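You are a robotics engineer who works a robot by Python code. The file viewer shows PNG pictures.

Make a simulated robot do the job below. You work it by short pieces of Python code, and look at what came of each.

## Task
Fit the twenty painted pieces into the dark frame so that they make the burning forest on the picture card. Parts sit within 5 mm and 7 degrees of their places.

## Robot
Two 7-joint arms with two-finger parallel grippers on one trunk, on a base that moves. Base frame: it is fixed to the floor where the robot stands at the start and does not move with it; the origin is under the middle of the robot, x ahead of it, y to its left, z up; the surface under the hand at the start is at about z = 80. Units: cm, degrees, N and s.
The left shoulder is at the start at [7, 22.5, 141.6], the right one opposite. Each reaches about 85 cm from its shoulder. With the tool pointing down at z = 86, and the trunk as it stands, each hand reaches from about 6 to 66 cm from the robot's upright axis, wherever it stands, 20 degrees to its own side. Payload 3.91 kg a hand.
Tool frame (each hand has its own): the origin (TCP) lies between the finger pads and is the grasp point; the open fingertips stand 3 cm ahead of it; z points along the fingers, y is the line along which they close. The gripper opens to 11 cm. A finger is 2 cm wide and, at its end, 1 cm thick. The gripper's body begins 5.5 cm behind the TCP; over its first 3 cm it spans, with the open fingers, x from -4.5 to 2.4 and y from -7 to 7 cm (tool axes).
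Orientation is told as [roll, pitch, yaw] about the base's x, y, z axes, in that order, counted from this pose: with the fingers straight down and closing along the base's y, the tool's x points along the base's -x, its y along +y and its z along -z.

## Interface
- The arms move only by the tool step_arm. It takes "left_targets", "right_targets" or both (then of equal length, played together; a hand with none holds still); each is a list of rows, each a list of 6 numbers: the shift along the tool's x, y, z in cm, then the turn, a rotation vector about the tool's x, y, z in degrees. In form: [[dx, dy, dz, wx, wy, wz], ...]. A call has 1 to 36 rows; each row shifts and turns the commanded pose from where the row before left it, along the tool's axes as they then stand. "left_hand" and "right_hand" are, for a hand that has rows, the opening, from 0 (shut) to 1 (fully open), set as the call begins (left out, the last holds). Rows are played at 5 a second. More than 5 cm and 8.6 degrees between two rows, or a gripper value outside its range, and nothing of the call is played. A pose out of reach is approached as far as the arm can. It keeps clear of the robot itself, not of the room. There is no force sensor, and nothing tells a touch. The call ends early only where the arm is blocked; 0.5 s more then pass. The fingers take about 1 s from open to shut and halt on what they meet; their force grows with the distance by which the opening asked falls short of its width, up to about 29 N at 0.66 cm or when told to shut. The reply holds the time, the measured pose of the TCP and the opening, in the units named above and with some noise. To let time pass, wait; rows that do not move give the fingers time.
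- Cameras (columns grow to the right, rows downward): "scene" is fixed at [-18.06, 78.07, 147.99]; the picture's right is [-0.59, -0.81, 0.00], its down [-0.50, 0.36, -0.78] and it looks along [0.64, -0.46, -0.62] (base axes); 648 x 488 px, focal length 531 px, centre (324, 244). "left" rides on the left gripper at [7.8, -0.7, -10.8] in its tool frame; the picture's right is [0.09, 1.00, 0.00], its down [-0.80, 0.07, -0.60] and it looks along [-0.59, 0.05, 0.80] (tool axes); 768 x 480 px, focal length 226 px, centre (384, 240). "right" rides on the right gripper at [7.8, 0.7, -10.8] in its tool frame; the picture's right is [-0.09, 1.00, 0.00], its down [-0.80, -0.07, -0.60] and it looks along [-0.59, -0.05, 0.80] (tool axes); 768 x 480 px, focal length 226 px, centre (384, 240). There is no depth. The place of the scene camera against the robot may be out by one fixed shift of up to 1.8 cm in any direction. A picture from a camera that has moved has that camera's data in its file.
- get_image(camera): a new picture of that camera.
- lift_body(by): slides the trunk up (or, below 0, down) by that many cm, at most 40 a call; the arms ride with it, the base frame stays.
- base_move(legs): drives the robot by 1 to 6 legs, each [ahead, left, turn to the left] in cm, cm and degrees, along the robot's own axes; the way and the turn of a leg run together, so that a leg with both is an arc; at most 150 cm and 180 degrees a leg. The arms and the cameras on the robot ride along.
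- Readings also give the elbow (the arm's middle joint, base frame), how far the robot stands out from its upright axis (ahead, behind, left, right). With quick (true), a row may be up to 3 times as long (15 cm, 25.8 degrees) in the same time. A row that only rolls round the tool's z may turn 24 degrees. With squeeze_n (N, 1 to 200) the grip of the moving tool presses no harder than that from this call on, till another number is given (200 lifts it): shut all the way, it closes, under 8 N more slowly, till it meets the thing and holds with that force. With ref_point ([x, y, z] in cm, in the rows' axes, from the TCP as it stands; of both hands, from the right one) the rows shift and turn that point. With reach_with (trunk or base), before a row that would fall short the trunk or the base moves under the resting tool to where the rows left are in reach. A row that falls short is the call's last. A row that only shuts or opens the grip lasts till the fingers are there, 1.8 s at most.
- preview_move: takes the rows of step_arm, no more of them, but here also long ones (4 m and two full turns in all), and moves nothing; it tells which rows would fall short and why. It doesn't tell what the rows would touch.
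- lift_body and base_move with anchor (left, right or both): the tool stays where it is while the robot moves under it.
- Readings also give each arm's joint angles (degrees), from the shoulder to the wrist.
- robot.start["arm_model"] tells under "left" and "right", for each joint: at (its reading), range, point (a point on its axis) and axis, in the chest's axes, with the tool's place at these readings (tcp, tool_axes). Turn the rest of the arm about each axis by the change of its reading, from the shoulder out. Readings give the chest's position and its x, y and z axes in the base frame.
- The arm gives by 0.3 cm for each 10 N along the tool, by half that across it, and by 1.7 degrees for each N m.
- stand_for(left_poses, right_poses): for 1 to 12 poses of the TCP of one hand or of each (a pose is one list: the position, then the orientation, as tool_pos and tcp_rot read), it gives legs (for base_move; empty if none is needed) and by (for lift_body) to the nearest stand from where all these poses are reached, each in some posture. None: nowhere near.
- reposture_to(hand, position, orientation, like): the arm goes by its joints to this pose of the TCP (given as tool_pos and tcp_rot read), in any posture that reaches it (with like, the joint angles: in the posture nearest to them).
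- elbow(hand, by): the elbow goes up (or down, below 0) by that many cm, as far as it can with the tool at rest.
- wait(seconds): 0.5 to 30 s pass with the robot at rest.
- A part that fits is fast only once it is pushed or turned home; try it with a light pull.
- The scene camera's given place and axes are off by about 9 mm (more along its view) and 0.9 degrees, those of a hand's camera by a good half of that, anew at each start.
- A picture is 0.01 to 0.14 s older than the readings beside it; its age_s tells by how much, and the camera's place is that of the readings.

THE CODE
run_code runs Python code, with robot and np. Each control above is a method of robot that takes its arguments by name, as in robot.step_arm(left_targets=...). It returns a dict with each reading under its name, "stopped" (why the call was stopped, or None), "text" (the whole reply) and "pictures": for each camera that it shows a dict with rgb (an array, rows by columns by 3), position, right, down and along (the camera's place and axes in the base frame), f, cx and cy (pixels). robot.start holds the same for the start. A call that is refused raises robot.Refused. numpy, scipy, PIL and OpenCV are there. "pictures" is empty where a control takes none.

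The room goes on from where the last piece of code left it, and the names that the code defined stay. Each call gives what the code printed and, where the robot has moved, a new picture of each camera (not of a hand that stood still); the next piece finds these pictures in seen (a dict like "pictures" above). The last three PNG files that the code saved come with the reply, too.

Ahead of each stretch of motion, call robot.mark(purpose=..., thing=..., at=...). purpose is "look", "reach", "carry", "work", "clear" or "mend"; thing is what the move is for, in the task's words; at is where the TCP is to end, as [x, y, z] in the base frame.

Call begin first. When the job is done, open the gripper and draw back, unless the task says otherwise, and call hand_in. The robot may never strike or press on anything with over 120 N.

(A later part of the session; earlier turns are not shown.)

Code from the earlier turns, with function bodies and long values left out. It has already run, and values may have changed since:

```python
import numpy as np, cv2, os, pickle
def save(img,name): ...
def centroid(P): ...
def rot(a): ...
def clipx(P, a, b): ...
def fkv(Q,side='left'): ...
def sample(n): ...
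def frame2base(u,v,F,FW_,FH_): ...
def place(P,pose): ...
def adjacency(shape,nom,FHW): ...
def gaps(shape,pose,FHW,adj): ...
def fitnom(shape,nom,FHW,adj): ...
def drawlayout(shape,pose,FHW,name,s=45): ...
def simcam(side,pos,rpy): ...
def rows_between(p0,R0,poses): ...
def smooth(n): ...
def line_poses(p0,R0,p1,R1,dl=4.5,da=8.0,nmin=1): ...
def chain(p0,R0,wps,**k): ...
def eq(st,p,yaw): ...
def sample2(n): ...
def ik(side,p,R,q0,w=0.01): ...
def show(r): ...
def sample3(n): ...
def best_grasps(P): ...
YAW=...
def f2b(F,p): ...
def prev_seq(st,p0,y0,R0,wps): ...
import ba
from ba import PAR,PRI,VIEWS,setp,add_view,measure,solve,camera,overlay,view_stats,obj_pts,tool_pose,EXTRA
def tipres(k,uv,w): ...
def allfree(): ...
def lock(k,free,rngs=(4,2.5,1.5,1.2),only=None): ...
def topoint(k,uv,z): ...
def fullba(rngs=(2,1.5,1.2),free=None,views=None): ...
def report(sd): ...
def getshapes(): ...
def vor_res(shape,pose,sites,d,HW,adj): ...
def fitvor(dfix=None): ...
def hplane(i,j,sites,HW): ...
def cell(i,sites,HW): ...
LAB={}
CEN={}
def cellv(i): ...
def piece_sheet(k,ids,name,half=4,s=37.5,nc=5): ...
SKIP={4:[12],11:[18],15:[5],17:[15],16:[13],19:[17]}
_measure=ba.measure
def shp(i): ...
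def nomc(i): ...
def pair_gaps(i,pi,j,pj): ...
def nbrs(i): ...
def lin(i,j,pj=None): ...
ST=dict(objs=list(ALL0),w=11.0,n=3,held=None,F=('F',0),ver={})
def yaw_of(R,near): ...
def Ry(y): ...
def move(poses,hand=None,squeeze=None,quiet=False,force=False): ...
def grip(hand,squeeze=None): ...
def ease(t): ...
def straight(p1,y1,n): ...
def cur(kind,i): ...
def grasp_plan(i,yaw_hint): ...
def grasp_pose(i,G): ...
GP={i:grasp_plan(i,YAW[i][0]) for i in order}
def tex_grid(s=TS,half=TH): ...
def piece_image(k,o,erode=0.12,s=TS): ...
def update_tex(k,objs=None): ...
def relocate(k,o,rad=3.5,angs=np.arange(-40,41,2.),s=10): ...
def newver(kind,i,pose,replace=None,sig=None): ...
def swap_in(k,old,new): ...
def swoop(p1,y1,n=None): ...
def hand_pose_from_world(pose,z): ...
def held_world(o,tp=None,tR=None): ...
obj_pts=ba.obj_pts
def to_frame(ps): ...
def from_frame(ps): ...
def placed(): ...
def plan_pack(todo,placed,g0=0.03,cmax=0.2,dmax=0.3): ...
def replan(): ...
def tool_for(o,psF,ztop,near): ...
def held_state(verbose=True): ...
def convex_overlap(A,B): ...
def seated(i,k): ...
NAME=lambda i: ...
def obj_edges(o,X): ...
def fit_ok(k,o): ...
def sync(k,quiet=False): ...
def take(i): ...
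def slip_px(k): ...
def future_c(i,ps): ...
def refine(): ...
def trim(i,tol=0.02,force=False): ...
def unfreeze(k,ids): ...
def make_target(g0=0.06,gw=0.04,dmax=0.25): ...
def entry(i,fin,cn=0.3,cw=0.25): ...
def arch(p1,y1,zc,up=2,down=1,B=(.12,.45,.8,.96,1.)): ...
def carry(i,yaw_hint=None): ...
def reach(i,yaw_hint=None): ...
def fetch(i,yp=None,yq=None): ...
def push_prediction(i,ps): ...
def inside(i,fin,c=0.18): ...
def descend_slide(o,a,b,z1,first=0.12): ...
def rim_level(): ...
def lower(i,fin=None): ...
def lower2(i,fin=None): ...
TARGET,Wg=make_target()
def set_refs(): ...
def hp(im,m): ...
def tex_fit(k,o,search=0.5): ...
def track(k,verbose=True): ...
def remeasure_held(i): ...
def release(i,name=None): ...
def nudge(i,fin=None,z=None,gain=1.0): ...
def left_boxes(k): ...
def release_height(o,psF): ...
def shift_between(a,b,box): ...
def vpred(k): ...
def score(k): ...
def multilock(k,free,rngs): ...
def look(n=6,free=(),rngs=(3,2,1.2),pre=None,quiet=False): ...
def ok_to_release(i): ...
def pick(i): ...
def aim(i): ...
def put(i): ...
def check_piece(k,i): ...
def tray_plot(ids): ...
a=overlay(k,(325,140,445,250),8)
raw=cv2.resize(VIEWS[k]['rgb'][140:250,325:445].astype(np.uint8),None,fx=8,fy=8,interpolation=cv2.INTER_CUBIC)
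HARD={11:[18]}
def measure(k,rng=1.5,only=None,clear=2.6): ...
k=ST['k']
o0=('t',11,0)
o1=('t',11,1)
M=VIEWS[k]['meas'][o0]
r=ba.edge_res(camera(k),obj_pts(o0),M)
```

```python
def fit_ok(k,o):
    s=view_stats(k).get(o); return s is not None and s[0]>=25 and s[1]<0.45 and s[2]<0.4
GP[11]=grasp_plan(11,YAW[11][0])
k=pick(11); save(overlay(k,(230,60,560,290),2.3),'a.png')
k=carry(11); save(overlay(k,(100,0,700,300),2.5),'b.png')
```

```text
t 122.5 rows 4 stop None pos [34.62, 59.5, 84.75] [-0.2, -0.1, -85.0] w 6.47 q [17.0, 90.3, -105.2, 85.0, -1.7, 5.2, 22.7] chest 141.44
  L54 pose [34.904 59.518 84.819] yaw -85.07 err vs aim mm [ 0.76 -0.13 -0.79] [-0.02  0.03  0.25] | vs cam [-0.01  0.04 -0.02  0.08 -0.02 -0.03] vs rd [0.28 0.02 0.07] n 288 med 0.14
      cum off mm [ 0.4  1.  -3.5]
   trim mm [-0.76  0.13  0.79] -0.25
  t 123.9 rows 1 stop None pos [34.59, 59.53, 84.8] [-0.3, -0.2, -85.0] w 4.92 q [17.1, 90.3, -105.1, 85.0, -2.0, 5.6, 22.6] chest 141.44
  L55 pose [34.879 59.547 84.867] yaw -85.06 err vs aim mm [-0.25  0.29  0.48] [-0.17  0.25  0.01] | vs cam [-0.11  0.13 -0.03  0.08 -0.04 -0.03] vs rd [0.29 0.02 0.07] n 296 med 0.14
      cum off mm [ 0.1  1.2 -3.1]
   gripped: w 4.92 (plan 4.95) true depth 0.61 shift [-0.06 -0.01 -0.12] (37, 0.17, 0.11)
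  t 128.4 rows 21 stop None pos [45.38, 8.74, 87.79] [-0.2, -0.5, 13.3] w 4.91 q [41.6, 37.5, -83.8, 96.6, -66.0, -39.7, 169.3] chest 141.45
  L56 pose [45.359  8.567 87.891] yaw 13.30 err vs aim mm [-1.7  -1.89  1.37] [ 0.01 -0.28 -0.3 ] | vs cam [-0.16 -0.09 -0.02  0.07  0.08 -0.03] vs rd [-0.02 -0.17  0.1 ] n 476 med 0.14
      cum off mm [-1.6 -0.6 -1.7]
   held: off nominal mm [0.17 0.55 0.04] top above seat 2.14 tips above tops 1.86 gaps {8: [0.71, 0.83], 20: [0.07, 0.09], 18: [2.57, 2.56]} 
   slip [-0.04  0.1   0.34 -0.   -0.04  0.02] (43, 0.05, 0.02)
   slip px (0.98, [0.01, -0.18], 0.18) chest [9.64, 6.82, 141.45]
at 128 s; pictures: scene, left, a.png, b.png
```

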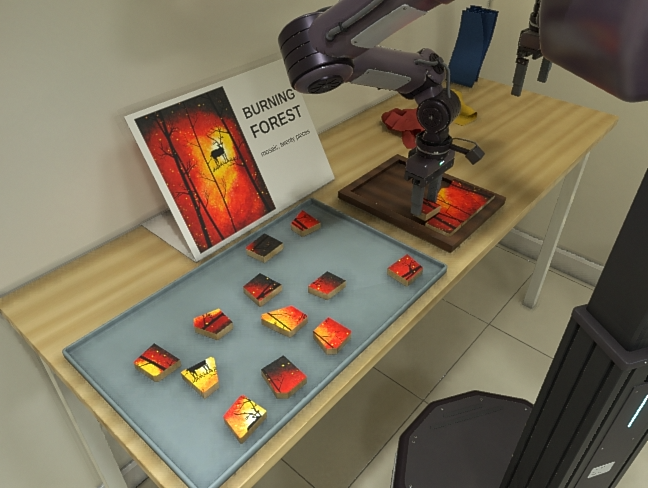

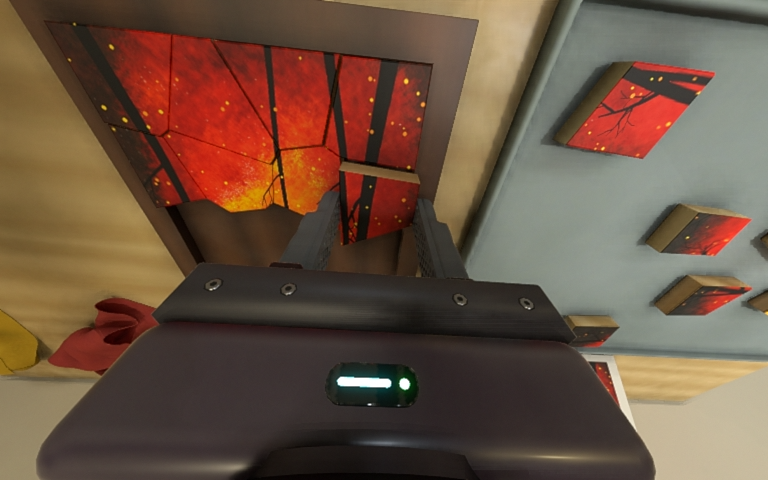

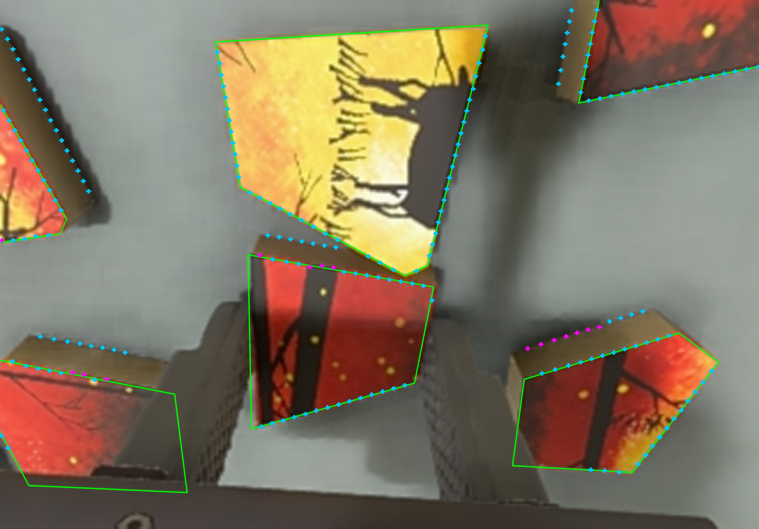

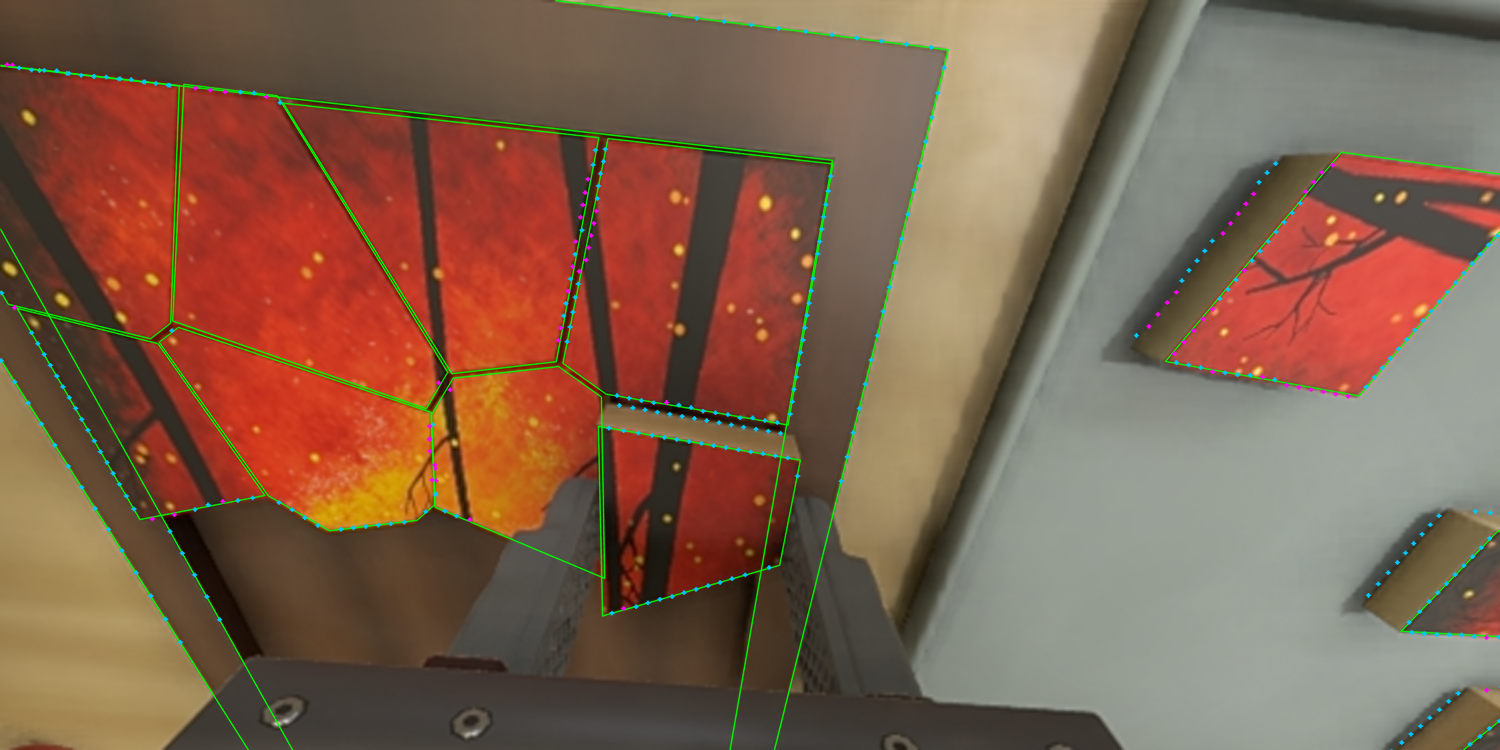

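```python
track(ST['k']); held_state(); k=put(11); save(overlay(k,(230,60,560,290),3),'a.png'); print(aim(11)-TARGET[11], TARGET[11]-np.r_[CEN[11],0])
```

```text
paint check 8:[ 0.1 -0.   0.2] 0:[ 0.2 -0.2 -0.1] 14:[ 0.7 -0.2  0.1]* 1:[ 0.  -0.1 -0.1] 2:[ 0.3 -0.1  0.2] 9:[ 0.1 -0.   0.1] 18:[ 0.  -0.1  0.1]
   held: off nominal mm [0.18 0.55 0.03] top above seat 2.14 tips above tops 1.86 gaps {8: [0.72, 0.85], 20: [0.07, 0.1], 18: [2.56, 2.56]} 
   slip [-0.04  0.1   0.33 -0.   -0.05  0.01] (43, 0.04, 0.02)
   plan: entry [2.5 2.3 0. ] wall -0.4 two-stage drop 0.73 rim level 0.80
  t 130.4 rows 10 stop None pos [45.3, 8.44, 86.58] [0.0, -0.5, 13.3] w 4.91 q [38.9, 36.4, -81.9, 94.2, -64.6, -41.2, 166.4] chest 141.47
  L57 pose [45.279  8.308 86.759] yaw 13.34 err vs aim mm [-1.22 -0.72 -0.71] [ 0.1  -0.38  0.07] | vs cam [-0.1  -0.04  0.01  0.14  0.04  0.04] vs rd [-0.02 -0.13  0.18] n 450 med 0.17
      cum off mm [-2.8 -1.4 -2.4]
   paint check 8:[-0.5 -0.1 -0.1]* 0:[ 0.2 -0.2 -0. ] 1:[-0.  -0.1 -0.1] 2:[ 0.4 -0.1  0.3]* 9:[ 0.1 -0.   0. ] 18:[ 0.1 -0.3  0.4] 14:[0. 0. 0.]
   held: off nominal mm [-1.17 -2.12  0.17] top above seat 1.01 tips above tops 0.73 gaps {8: [0.19, 0.14], 20: [2.79, 2.74], 18: [-0.03, -0.18]} 
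   slip [-0.04  0.07  0.43  0.    0.03 -0.28] (29, 0.05, 0.07)
   slip px (0.97, [0.02, -0.18], 0.25) chest [9.72, 6.91, 141.47]
[0. 0. 0.] [ 0.         -0.13402535  0.        ]
at 130 s; pictures: scene, left, a.png
```

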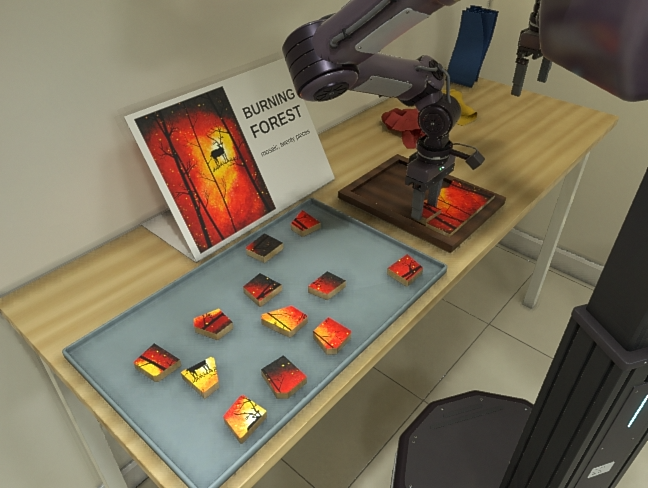

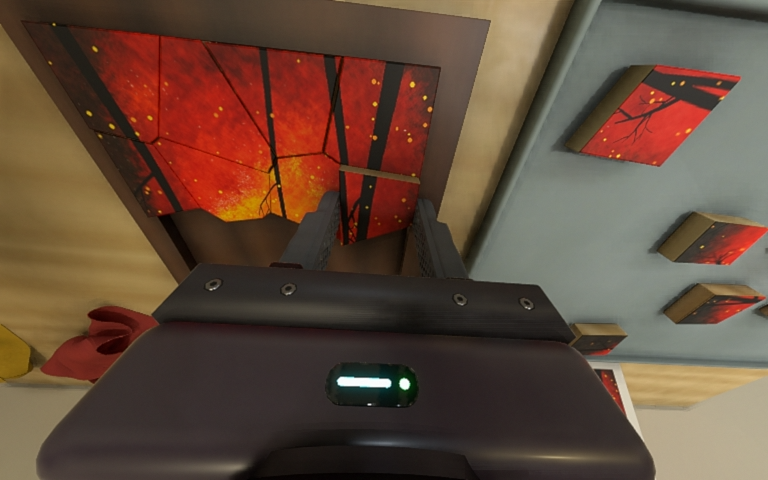

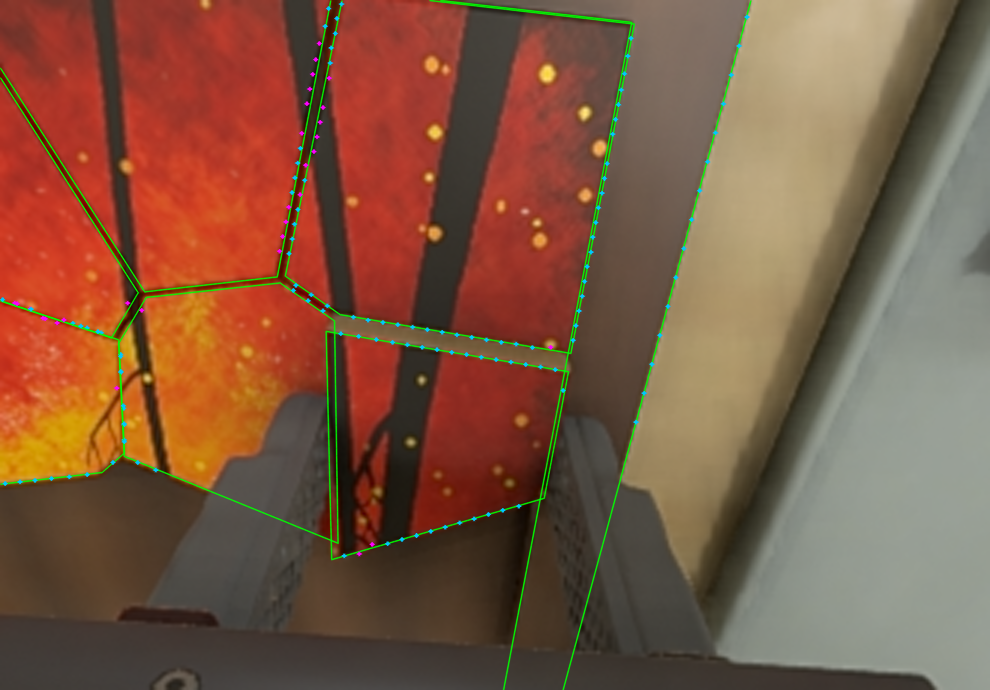

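```python
k=nudge(11,aim(11))
if ok_to_release(11): k=release(11)
save(overlay(k,(230,60,560,290),3),'a.png')
```

```text
t 132.1 rows 4 stop None pos [45.41, 8.46, 86.48] [0.0, 0.3, 13.4] w 4.91 q [38.9, 36.3, -81.7, 93.2, -64.4, -40.1, 165.5] chest 141.46
  L58 pose [45.444  8.37  86.505] yaw 13.32 err vs aim mm [ 0.52 -0.45  0.23] [-0.03  0.37  0.15] | vs cam [-0.13 -0.16  0.03 -0.08 -0.02 -0.01] vs rd [ 0.03 -0.09  0.03] n 543 med 0.20
      cum off mm [-2.3 -1.8 -2.1]
   paint check 0:[ 0.3 -0.2 -0. ] 1:[ 0.1 -0.1 -0.1] 9:[ 0.2 -0.1  0.1] 18:[ 0.2 -0.3  0.4] 14:[0.1 0.  0. ] 8:[ 0.1  0.  -0. ] 2:[ 0.1 -0.   0. ]
   held: off nominal mm [ 0.25 -2.02  0.15] top above seat 0.75 tips above tops 0.47 gaps {8: [1.58, 1.56], 20: [2.68, 2.65], 18: [0.06, -0.06]} 
   slip [-0.03  0.05  0.43  0.    0.09 -0.53] (29, 0.06, 0.07)
   slip px (0.97, [0.04, -0.19], 0.25) chest [9.7, 6.9, 141.46]
   release ok? True off target [ 0.25 -0.68  0.15] above release height 0.02
  t 132.8 rows 1 stop None pos [45.35, 8.5, 86.31] [0.1, 0.4, 13.3] w 5.9 q [39.0, 36.4, -81.6, 93.3, -64.5, -40.0, 165.5] chest 141.46
  L59 pose [45.464  8.45  86.555] yaw 13.31 err vs aim mm [0.2 0.8 0.5] [ 0.03  0.06 -0.  ] | vs cam [-0.18 -0.15 -0.03  0.05  0.03 -0.04] vs rd [ 0.11 -0.05  0.24] n 535 med 0.19
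      cum off mm [-2.1 -1.  -1.7]
   paint check 0:[ 0.3 -0.2 -0. ]* 1:[ 0.1 -0.  -0.1] 9:[ 0.3 -0.   0.1] 18:[ 0.2 -0.3  0.4] 14:[0.1 0.  0. ] 8:[ 0.1  0.  -0. ] 2:[ 0.1 -0.   0. ] 11:[-0.2 -0.1  0.2]
   SEATED 11 off nominal mm [ 1.51 -1.15 -0.01] gaps {8: [2.71, 2.82], 20: [1.76, 1.8], 18: [0.85, 0.89]} dz,tilt [-0.01 -0.48 -1.01] +- [0.47 5.19 2.37] (27, 0.11, 0.11)
at 133 s; pictures: scene, left, a.png
```

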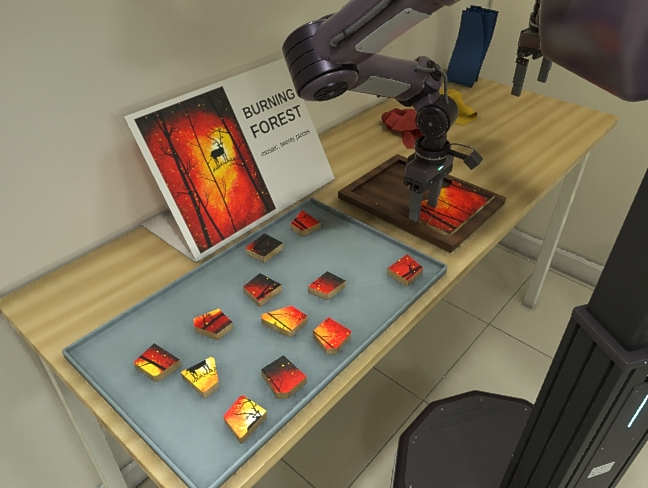

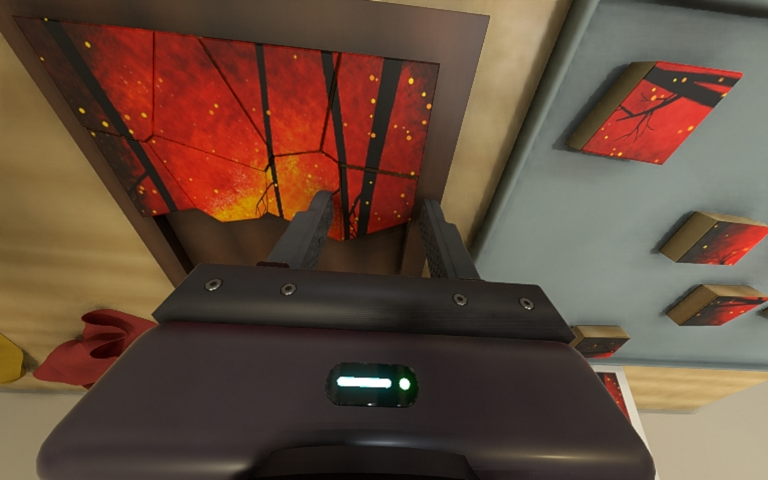

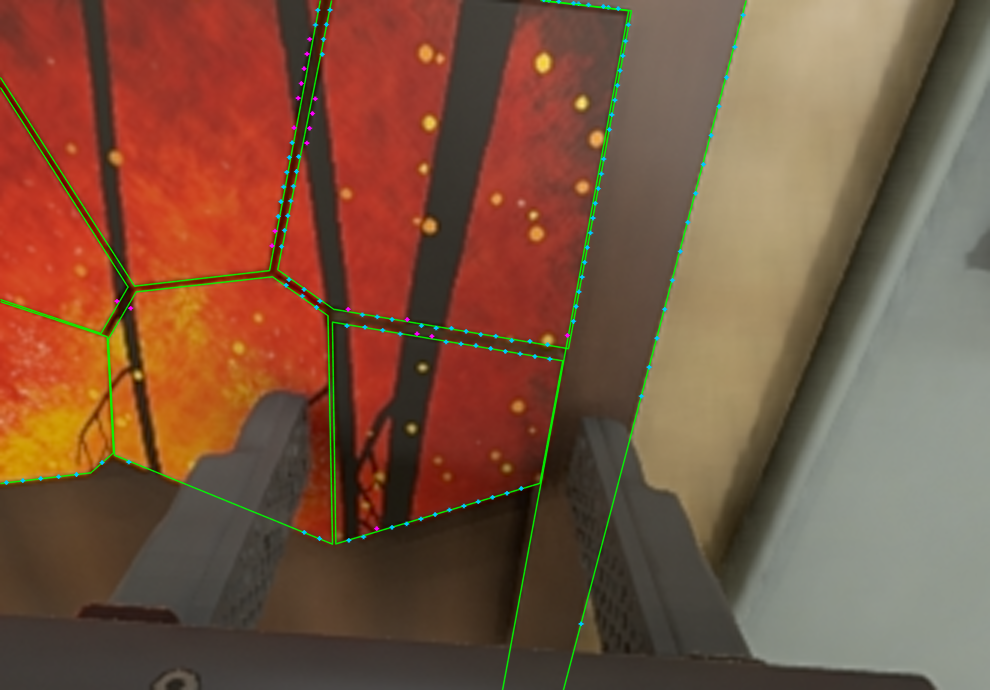

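```python
refine(); fetch(6)
```

```text
model T [1.65] ztray [82.151] zrim [82.234] zfr [83.035] Fdim [25.967 19.517  1.974  0.8  ] tile [25.993 19.499] he [ 0.41  0.08  0.47 -0.35  0.17 -0.26  0.   -0.46 -0.71]
  t 139.2 rows 26 stop None pos [44.13, 58.7, 86.17] [0.1, -0.1, -148.3] w 6.73 q [28.3, 89.0, -99.3, 80.1, -19.1, 8.6, -43.1] chest 141.56
  L60 pose [44.341 58.715 86.307] yaw -148.17 err vs aim mm [ 1.29  0.68 -1.94] [-0.13 -0.12  0.41] | vs cam [-0.02  0.1   0.09  0.05 -0.01 -0.01] vs rd [0.21 0.01 0.14] n 409 med 0.21
      cum off mm [-0.7 -0.4 -3.7]
      starts [283, 243, 295, 275, 293]
   piece 6 edges fit [ 0.   -0.   -0.01] (57, 0.13, 0.04)
  t 140.1 rows 4 stop None pos [44.03, 58.68, 84.95] [0.2, -0.2, -148.7] w 6.73 q [27.4, 86.5, -99.7, 77.8, -17.9, 8.7, -42.9] chest 141.56
  L61 pose [44.266 58.568 84.966] yaw -148.67 err vs aim mm [ 0.53 -0.76  0.66] [-0.16  0.   -0.07] | vs cam [ 0.07  0.07 -0.07 -0.01 -0.09 -0.01] vs rd [ 0.24 -0.11  0.02] n 414 med 0.18
      cum off mm [-0.  -1.1 -3. ]
   trim mm [-0.53  0.76 -0.66] 0.07
  t 141.5 rows 1 stop None pos [43.98, 58.7, 84.95] [-0.1, -0.1, -148.6] w 5.12 q [27.4, 86.6, -99.6, 77.9, -18.0, 8.4, -42.9] chest 141.56
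  L62 pose [44.213 58.594 84.968] yaw -148.63 err vs aim mm [-0.53  0.26  0.02] [0.27 0.   0.04] | vs cam [ 0.05  0.07 -0.03  0.1  -0.12 -0.01] vs rd [ 0.23 -0.11  0.02] n 413 med 0.17
      cum off mm [-0.6 -0.9 -3. ]
   gripped: w 5.12 (plan 5.17) true depth 0.51 shift [-0.05 -0.05 -0.55] (50, 0.08, 0.02)
  t 147.1 rows 24 stop None pos [52.58, -3.22, 87.8] [-0.3, 0.0, -60.0] w 5.1 q [49.7, 13.9, -81.1, 66.1, -69.6, -33.9, 90.5] chest 141.37
  L63 pose [52.668 -3.185 87.855] yaw -60.03 err vs aim mm [-4.56  1.56  0.04] [-0.14  0.4  -0.56] | vs cam [-0.08  0.31 -0.08  0.01  0.22 -0.13] vs rd [0.09 0.03 0.06] n 252 med 0.13
      cum off mm [-5.1  0.7 -2.9]
      starts [247, 248, 235, 251, 174]
   held: off nominal mm [-0.47  4.42 -0.54] top above seat 2.00 tips above tops 1.82 gaps {2: [1.63, 1.9], 0: [-1.86, -1.64], 22: [4.89, 5.23]} 
   slip [ 0.01  0.02  0.01 -0.   -0.21  0.18] (40, 0.1, 0.03)
   slip px (0.97, [-0.02, 0.04], 0.05) chest [9.69, 6.74, 141.37]
at 147 s; pictures: scene, left, a.png, b.png
```

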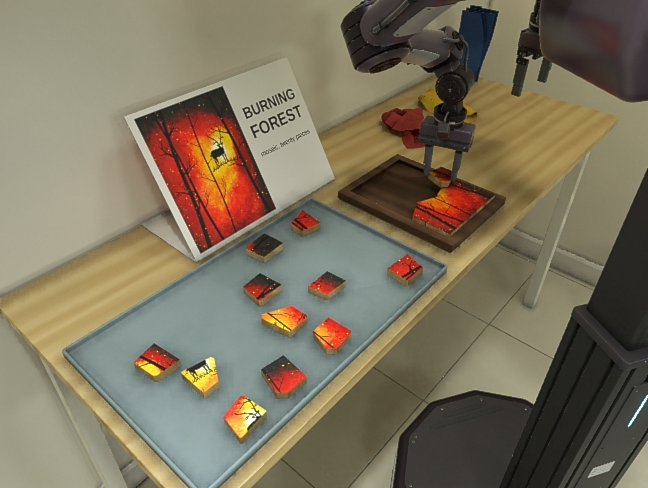

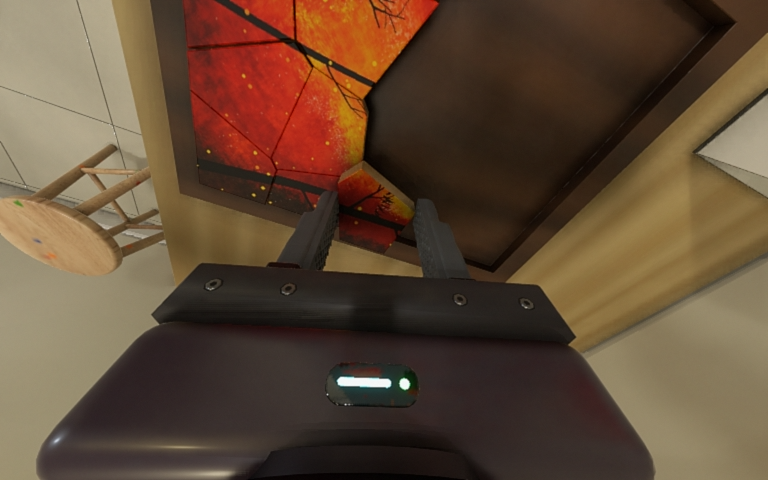

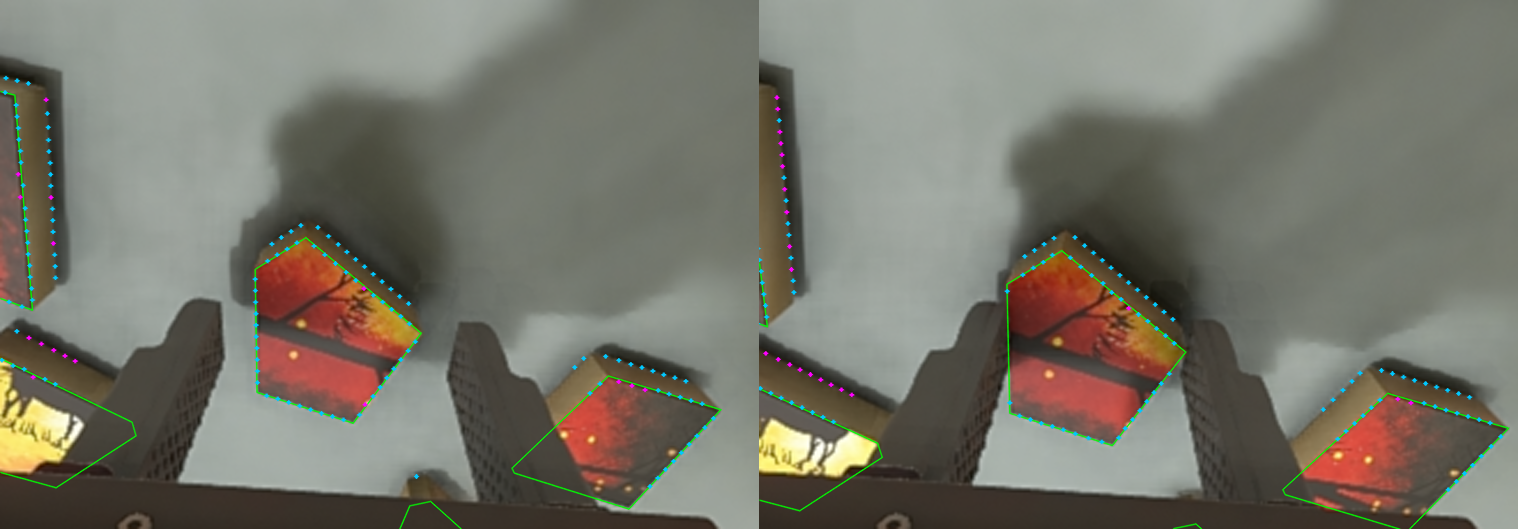

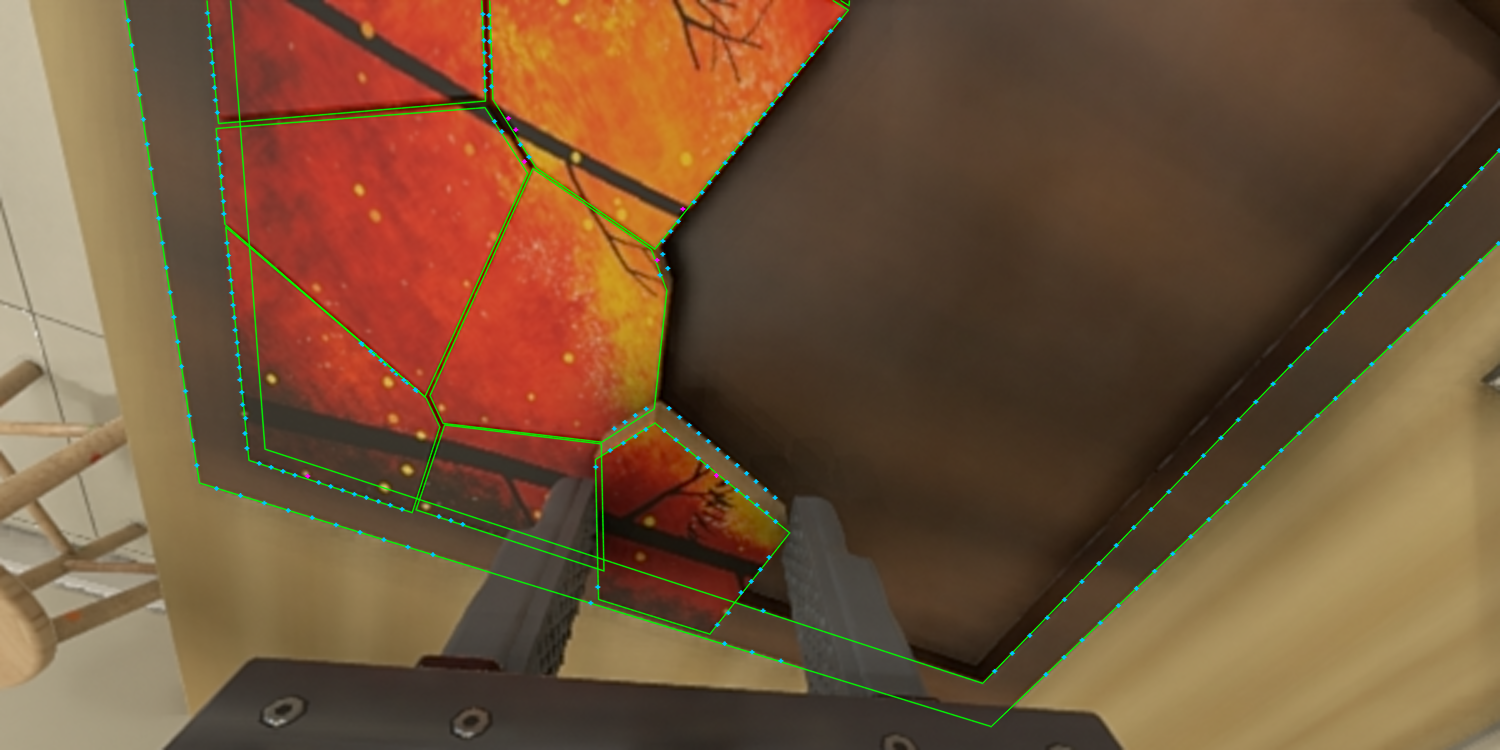

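```python
track(ST['k']); held_state(); k=put(6)
```

```text
paint check 1:[-0.1  0.7  0.4]* 9:[-0.1  0.2 -0.1] 18:[ 0.  -0.   0.3] 14:[ 0.3  0.7 -0.1]* 2:[-0.   0.2  0.1] 0:[-0.1  0.5 -0. ]*
   held: off nominal mm [-0.39  4.44 -0.53] top above seat 2.01 tips above tops 1.82 gaps {2: [1.71, 1.97], 0: [-1.5, -1.29], 22: [4.92, 5.24]} 
   slip [ 0.01  0.02  0.02 -0.   -0.21  0.17] (40, 0.1, 0.03)
   plan: entry [3.7 1.3 0. ] wall 2.5  drop 0.63 rim level 0.80
  t 149.2 rows 10 stop None pos [52.59, -3.57, 86.47] [0.4, -0.1, -59.0] w 5.1 q [49.5, 12.3, -83.0, 62.9, -66.6, -33.6, 89.9] chest 141.44
  L64 pose [52.638 -3.595 86.493] yaw -59.20 err vs aim mm [-0.97 -0.27  0.09] [ 0.04 -0.33  0.29] | vs cam [-0.12  0.14  0.03 -0.2   0.07 -0.14] vs rd [ 0.05 -0.03  0.02] n 291 med 0.15
      cum off mm [-6.   0.5 -2.8]
      starts [268, 211, 264, 259, 213]
   paint check 9:[-0.2  0.2 -0.2] 18:[ 0.1 -0.2  0.1] 2:[-0.6 -0.2  0.6]* 14:[-0.  -0.1 -0.1] 0:[-0.3 -0.1  0. ]
   held: off nominal mm [-1.37  0.55  0.59] top above seat 0.65 tips above tops 0.46 gaps {2: [0.5, 0.32], 0: [0.12, -0.01], 22: [1.43, 1.06]} 
   slip [-0.    0.01  0.31  0.   -0.05 -0.28] (43, 0.16, 0.02)
   slip px (0.97, [0.0, 0.04], 0.04) chest [9.68, 6.61, 141.44]
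   release ok? True off target [-0.93  0.55  0.59] above release height 0.01
  t 150.0 rows 1 stop None pos [52.6, -3.58, 86.49] [0.4, 0.0, -59.0] w 6.1 q [49.5, 12.2, -83.0, 62.8, -66.7, -33.5, 89.9] chest 141.44
  L65 pose [52.647 -3.61  86.51 ] yaw -59.21 err vs aim mm [ 0.08 -0.16  0.16] [ 0.03  0.05 -0.01] | vs cam [-0.12  0.13  0.02 -0.19  0.06 -0.15] vs rd [ 0.05 -0.03  0.02] n 287 med 0.15
      cum off mm [-5.9  0.3 -2.7]
      starts [261, 206, 255, 249, 206]
   paint check 9:[-0.2  0.2 -0.2] 18:[ 0.  -0.2  0.1] 14:[-0.  -0.1 -0. ] 0:[-0.3 -0.1  0.1] 2:[ 0.  -0.1 -0.2] 6:[-0.2  0.1 -0.1]
   SEATED 6 off nominal mm [-1.06  0.33  0.44] gaps {2: [0.66, 0.6], 0: [0.48, 0.4], 22: [1.15, 0.88]} dz,tilt [ 0.05 -0.38 -0.14] +- [0.04 0.24 0.77] (40, 0.1, 0.05)
at 150 s; pictures: scene, left, a.png, b.png
```

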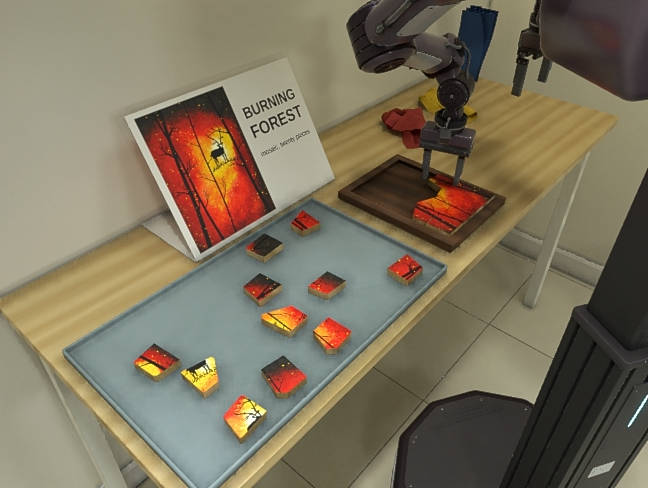

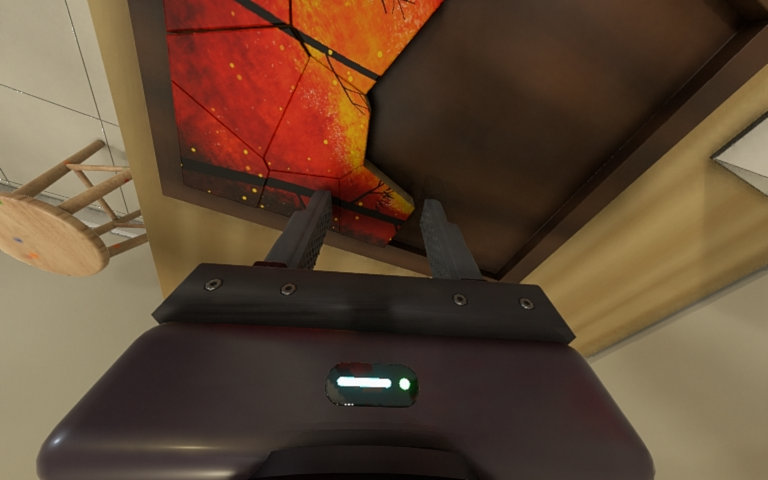

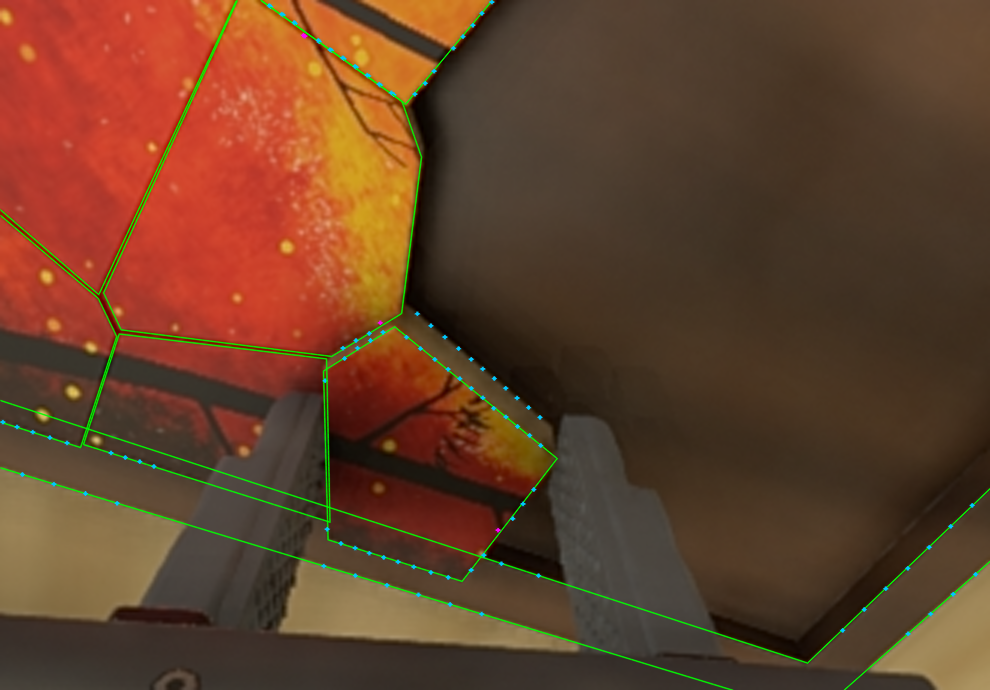

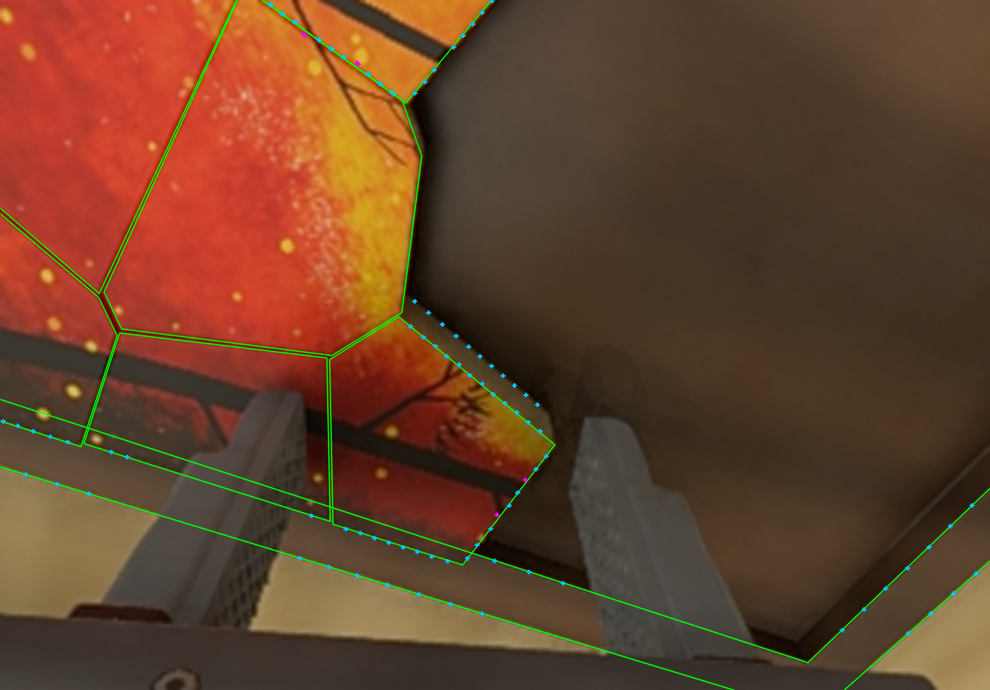

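```python
X0={10:-0.85}
def grasp_plan(i,yaw_hint):
    """grasp centre and hand direction in the piece's own axes"""
    P=shp(i); th=PAR[cur('t',i)][2]
    c=[(abs((g['ang']+th-yaw_hint+90)%180-90),sc,k,g) for sc,k,g in best_grasps(P)]; _,sc,kind,g=min(c,key=lambda a:a[0])
    ang=g['ang']; x0=X0.get(i,g['x0'])
    E=np.roll(P,-1,0)-P; ea=np.degrees(np.arctan2(E[:,1],E[:,0]))
    if kind=='edge':
        d=np.array([(a-ang)%360-180 if np.linalg.norm(e)>2.5 else 999 for a,e in zip(ea,E)]); ang+=d[abs(d).argmin()]/2
    c0=centroid(P); Q=(P-c0)@rot(ang); s=clipx(Q,x0-.95,x0+.95)
    w=np.ptp(s[:,1]); ctr=c0+rot(ang)@[x0,(s[:,1].max()+s[:,1].min())/2]
    ang+=180*np.round((yaw_hint-th-ang)/180)
    return dict(ctr=ctr,ang=ang,w=w,kind=kind,sl=g['sl'],x0=x0)
g=grasp_plan(10,YAW[10][0]); print(g); print(((shp(10)-g['ctr'])@rot(g['ang'])).round(2))
g=grasp_plan(12,YAW[12][0]); print(g); print(((shp(12)-g['ctr'])@rot(g['ang'])).round(2))
save(tray_plot([10,12]),'a.png')
```

```text
{'ctr': array([-0.50764004,  0.79441108]), 'ang': np.float64(-89.38987874928694), 'w': np.float64(5.457494423726953), 'kind': 'vert', 'sl': 0, 'x0': -0.85}
[[ 2.15 -2.14]
 [-0.62 -2.73]
 [-1.76  2.73]
 [ 3.32  2.73]
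 [ 3.67  2.21]]
{'ctr': array([ 0.38259073, -0.38429566]), 'ang': np.float64(66.50860749628679), 'w': np.float64(5.437185358713343), 'kind': 'vert', 'sl': 0, 'x0': np.float64(-0.09999999999999876)}
[[-3.75  1.93]
 [-3.4   2.72]
 [ 2.09  2.72]
 [ 3.73 -0.55]
 [ 3.7  -0.68]
 [-0.06 -2.72]
 [-0.44 -2.63]]
10 {'ctr': array([-0.51,  0.79]), 'ang': np.float64(-89.39), 'w': np.float64(5.46), 'kind': 'vert', 'sl': np.int64(0), 'x0': np.float64(-0.85)} -89.0
12 {'ctr': array([ 0.38, -0.38]), 'ang': np.float64(66.51), 'w': np.float64(5.44), 'kind': 'vert', 'sl': np.int64(0), 'x0': np.float64(-0.1)} -102.0
at 150 s; pictures: a.png
```

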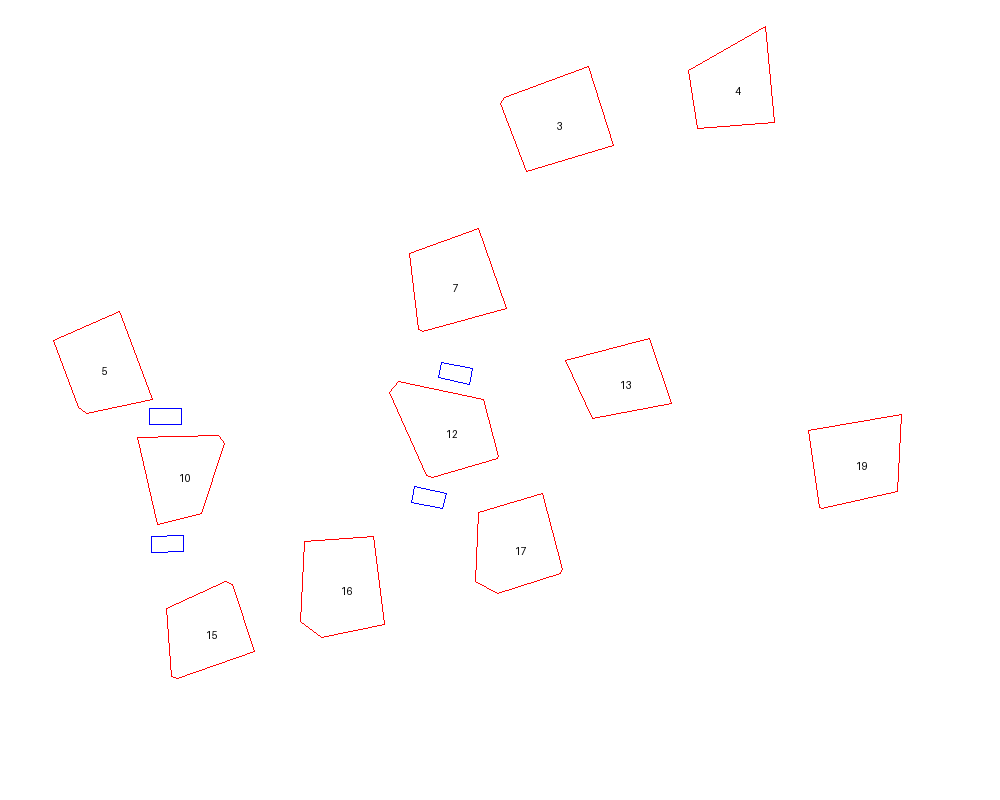

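```python
refine(); fetch(10)
```

```text
model T [1.648] ztray [82.149] zrim [82.234] zfr [83.038] Fdim [25.966 19.515  1.975  0.8  ] tile [26.001 19.498] he [ 0.42  0.08  0.47 -0.34  0.16 -0.25  0.   -0.5  -0.71]
  t 155.6 rows 23 stop None pos [34.13, 65.54, 86.1] [0.2, 0.0, -89.0] w 6.9 q [12.7, 90.4, -106.0, 76.3, 3.8, 14.0, 19.9] chest 141.53
  L66 pose [34.253 65.595 86.288] yaw -88.88 err vs aim mm [ 2.53 -0.02 -2.11] [-0.05 -0.34  0.07] | vs cam [ 0.01  0.08  0.07 -0.02 -0.18 -0.15] vs rd [0.12 0.06 0.19] n 181 med 0.17
      cum off mm [-3.4  0.2 -4.7]
   piece 10 edges fit [0.   0.   0.03] (56, 0.19, 0.05)
  t 156.7 rows 4 stop None pos [33.79, 65.54, 84.72] [0.2, -0.1, -89.0] w 6.9 q [11.8, 87.6, -106.5, 73.6, 5.2, 13.9, 21.0] chest 141.53
  L67 pose [33.978 65.512 84.867] yaw -88.89 err vs aim mm [-0.22 -0.87 -0.29] [-0.03 -0.27  0.04] | vs cam [-0.04  0.12  0.05 -0.01 -0.11 -0.1 ] vs rd [ 0.19 -0.03  0.15] n 197 med 0.17
      cum off mm [-3.6 -0.6 -5. ]
   trim mm [0.22 0.87 0.29] -0.04
  t 158.0 rows 1 stop None pos [33.85, 65.54, 84.88] [-0.1, -0.3, -88.8] w 5.4 q [11.8, 87.5, -106.4, 73.2, 4.8, 14.4, 21.0] chest 141.54
  L68 pose [33.973 65.591 84.885] yaw -88.91 err vs aim mm [-0.05  0.79  0.18] [ 0.03  0.33 -0.02] | vs cam [ 0.06  0.07 -0.07  0.09 -0.04  0.04] vs rd [0.12 0.05 0.01] n 190 med 0.15
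      cum off mm [-3.7  0.2 -4.8]
   gripped: w 5.40 (plan 5.46) true depth 0.59 shift [-0.02  0.01  0.48] (49, 0.28, 0.14)
  t 163.3 rows 25 stop None pos [51.82, 0.9, 87.8] [-0.2, -0.1, -76.8] w 5.4 q [49.0, 22.0, -82.8, 75.4, -68.8, -33.3, 75.7] chest 141.37
  L69 pose [52.044  0.901 87.884] yaw -76.74 err vs aim mm [-0.79 -1.15  1.12] [-0.14  0.38 -0.43] | vs cam [ 0.03  0.14 -0.01  0.01  0.21 -0.14] vs rd [0.22 0.   0.08] n 289 med 0.15
      cum off mm [-4.4 -1.  -3.7]
      starts [249, 250, 185, 247, 251]
   held: off nominal mm [ 0.04  0.3  -0.78] top above seat 2.10 tips above tops 1.85 gaps {0: [1.23, 1.56], 6: [0.83, 1.87]} 
   slip [ 0.05 -0.02 -0.35 -0.   -0.07  0.56] (49, 0.17, 0.04)
   slip px (1.0, [0.04, -0.04], 0.05) chest [9.69, 6.81, 141.37]
at 163 s; pictures: scene, left, a.png, b.png
```

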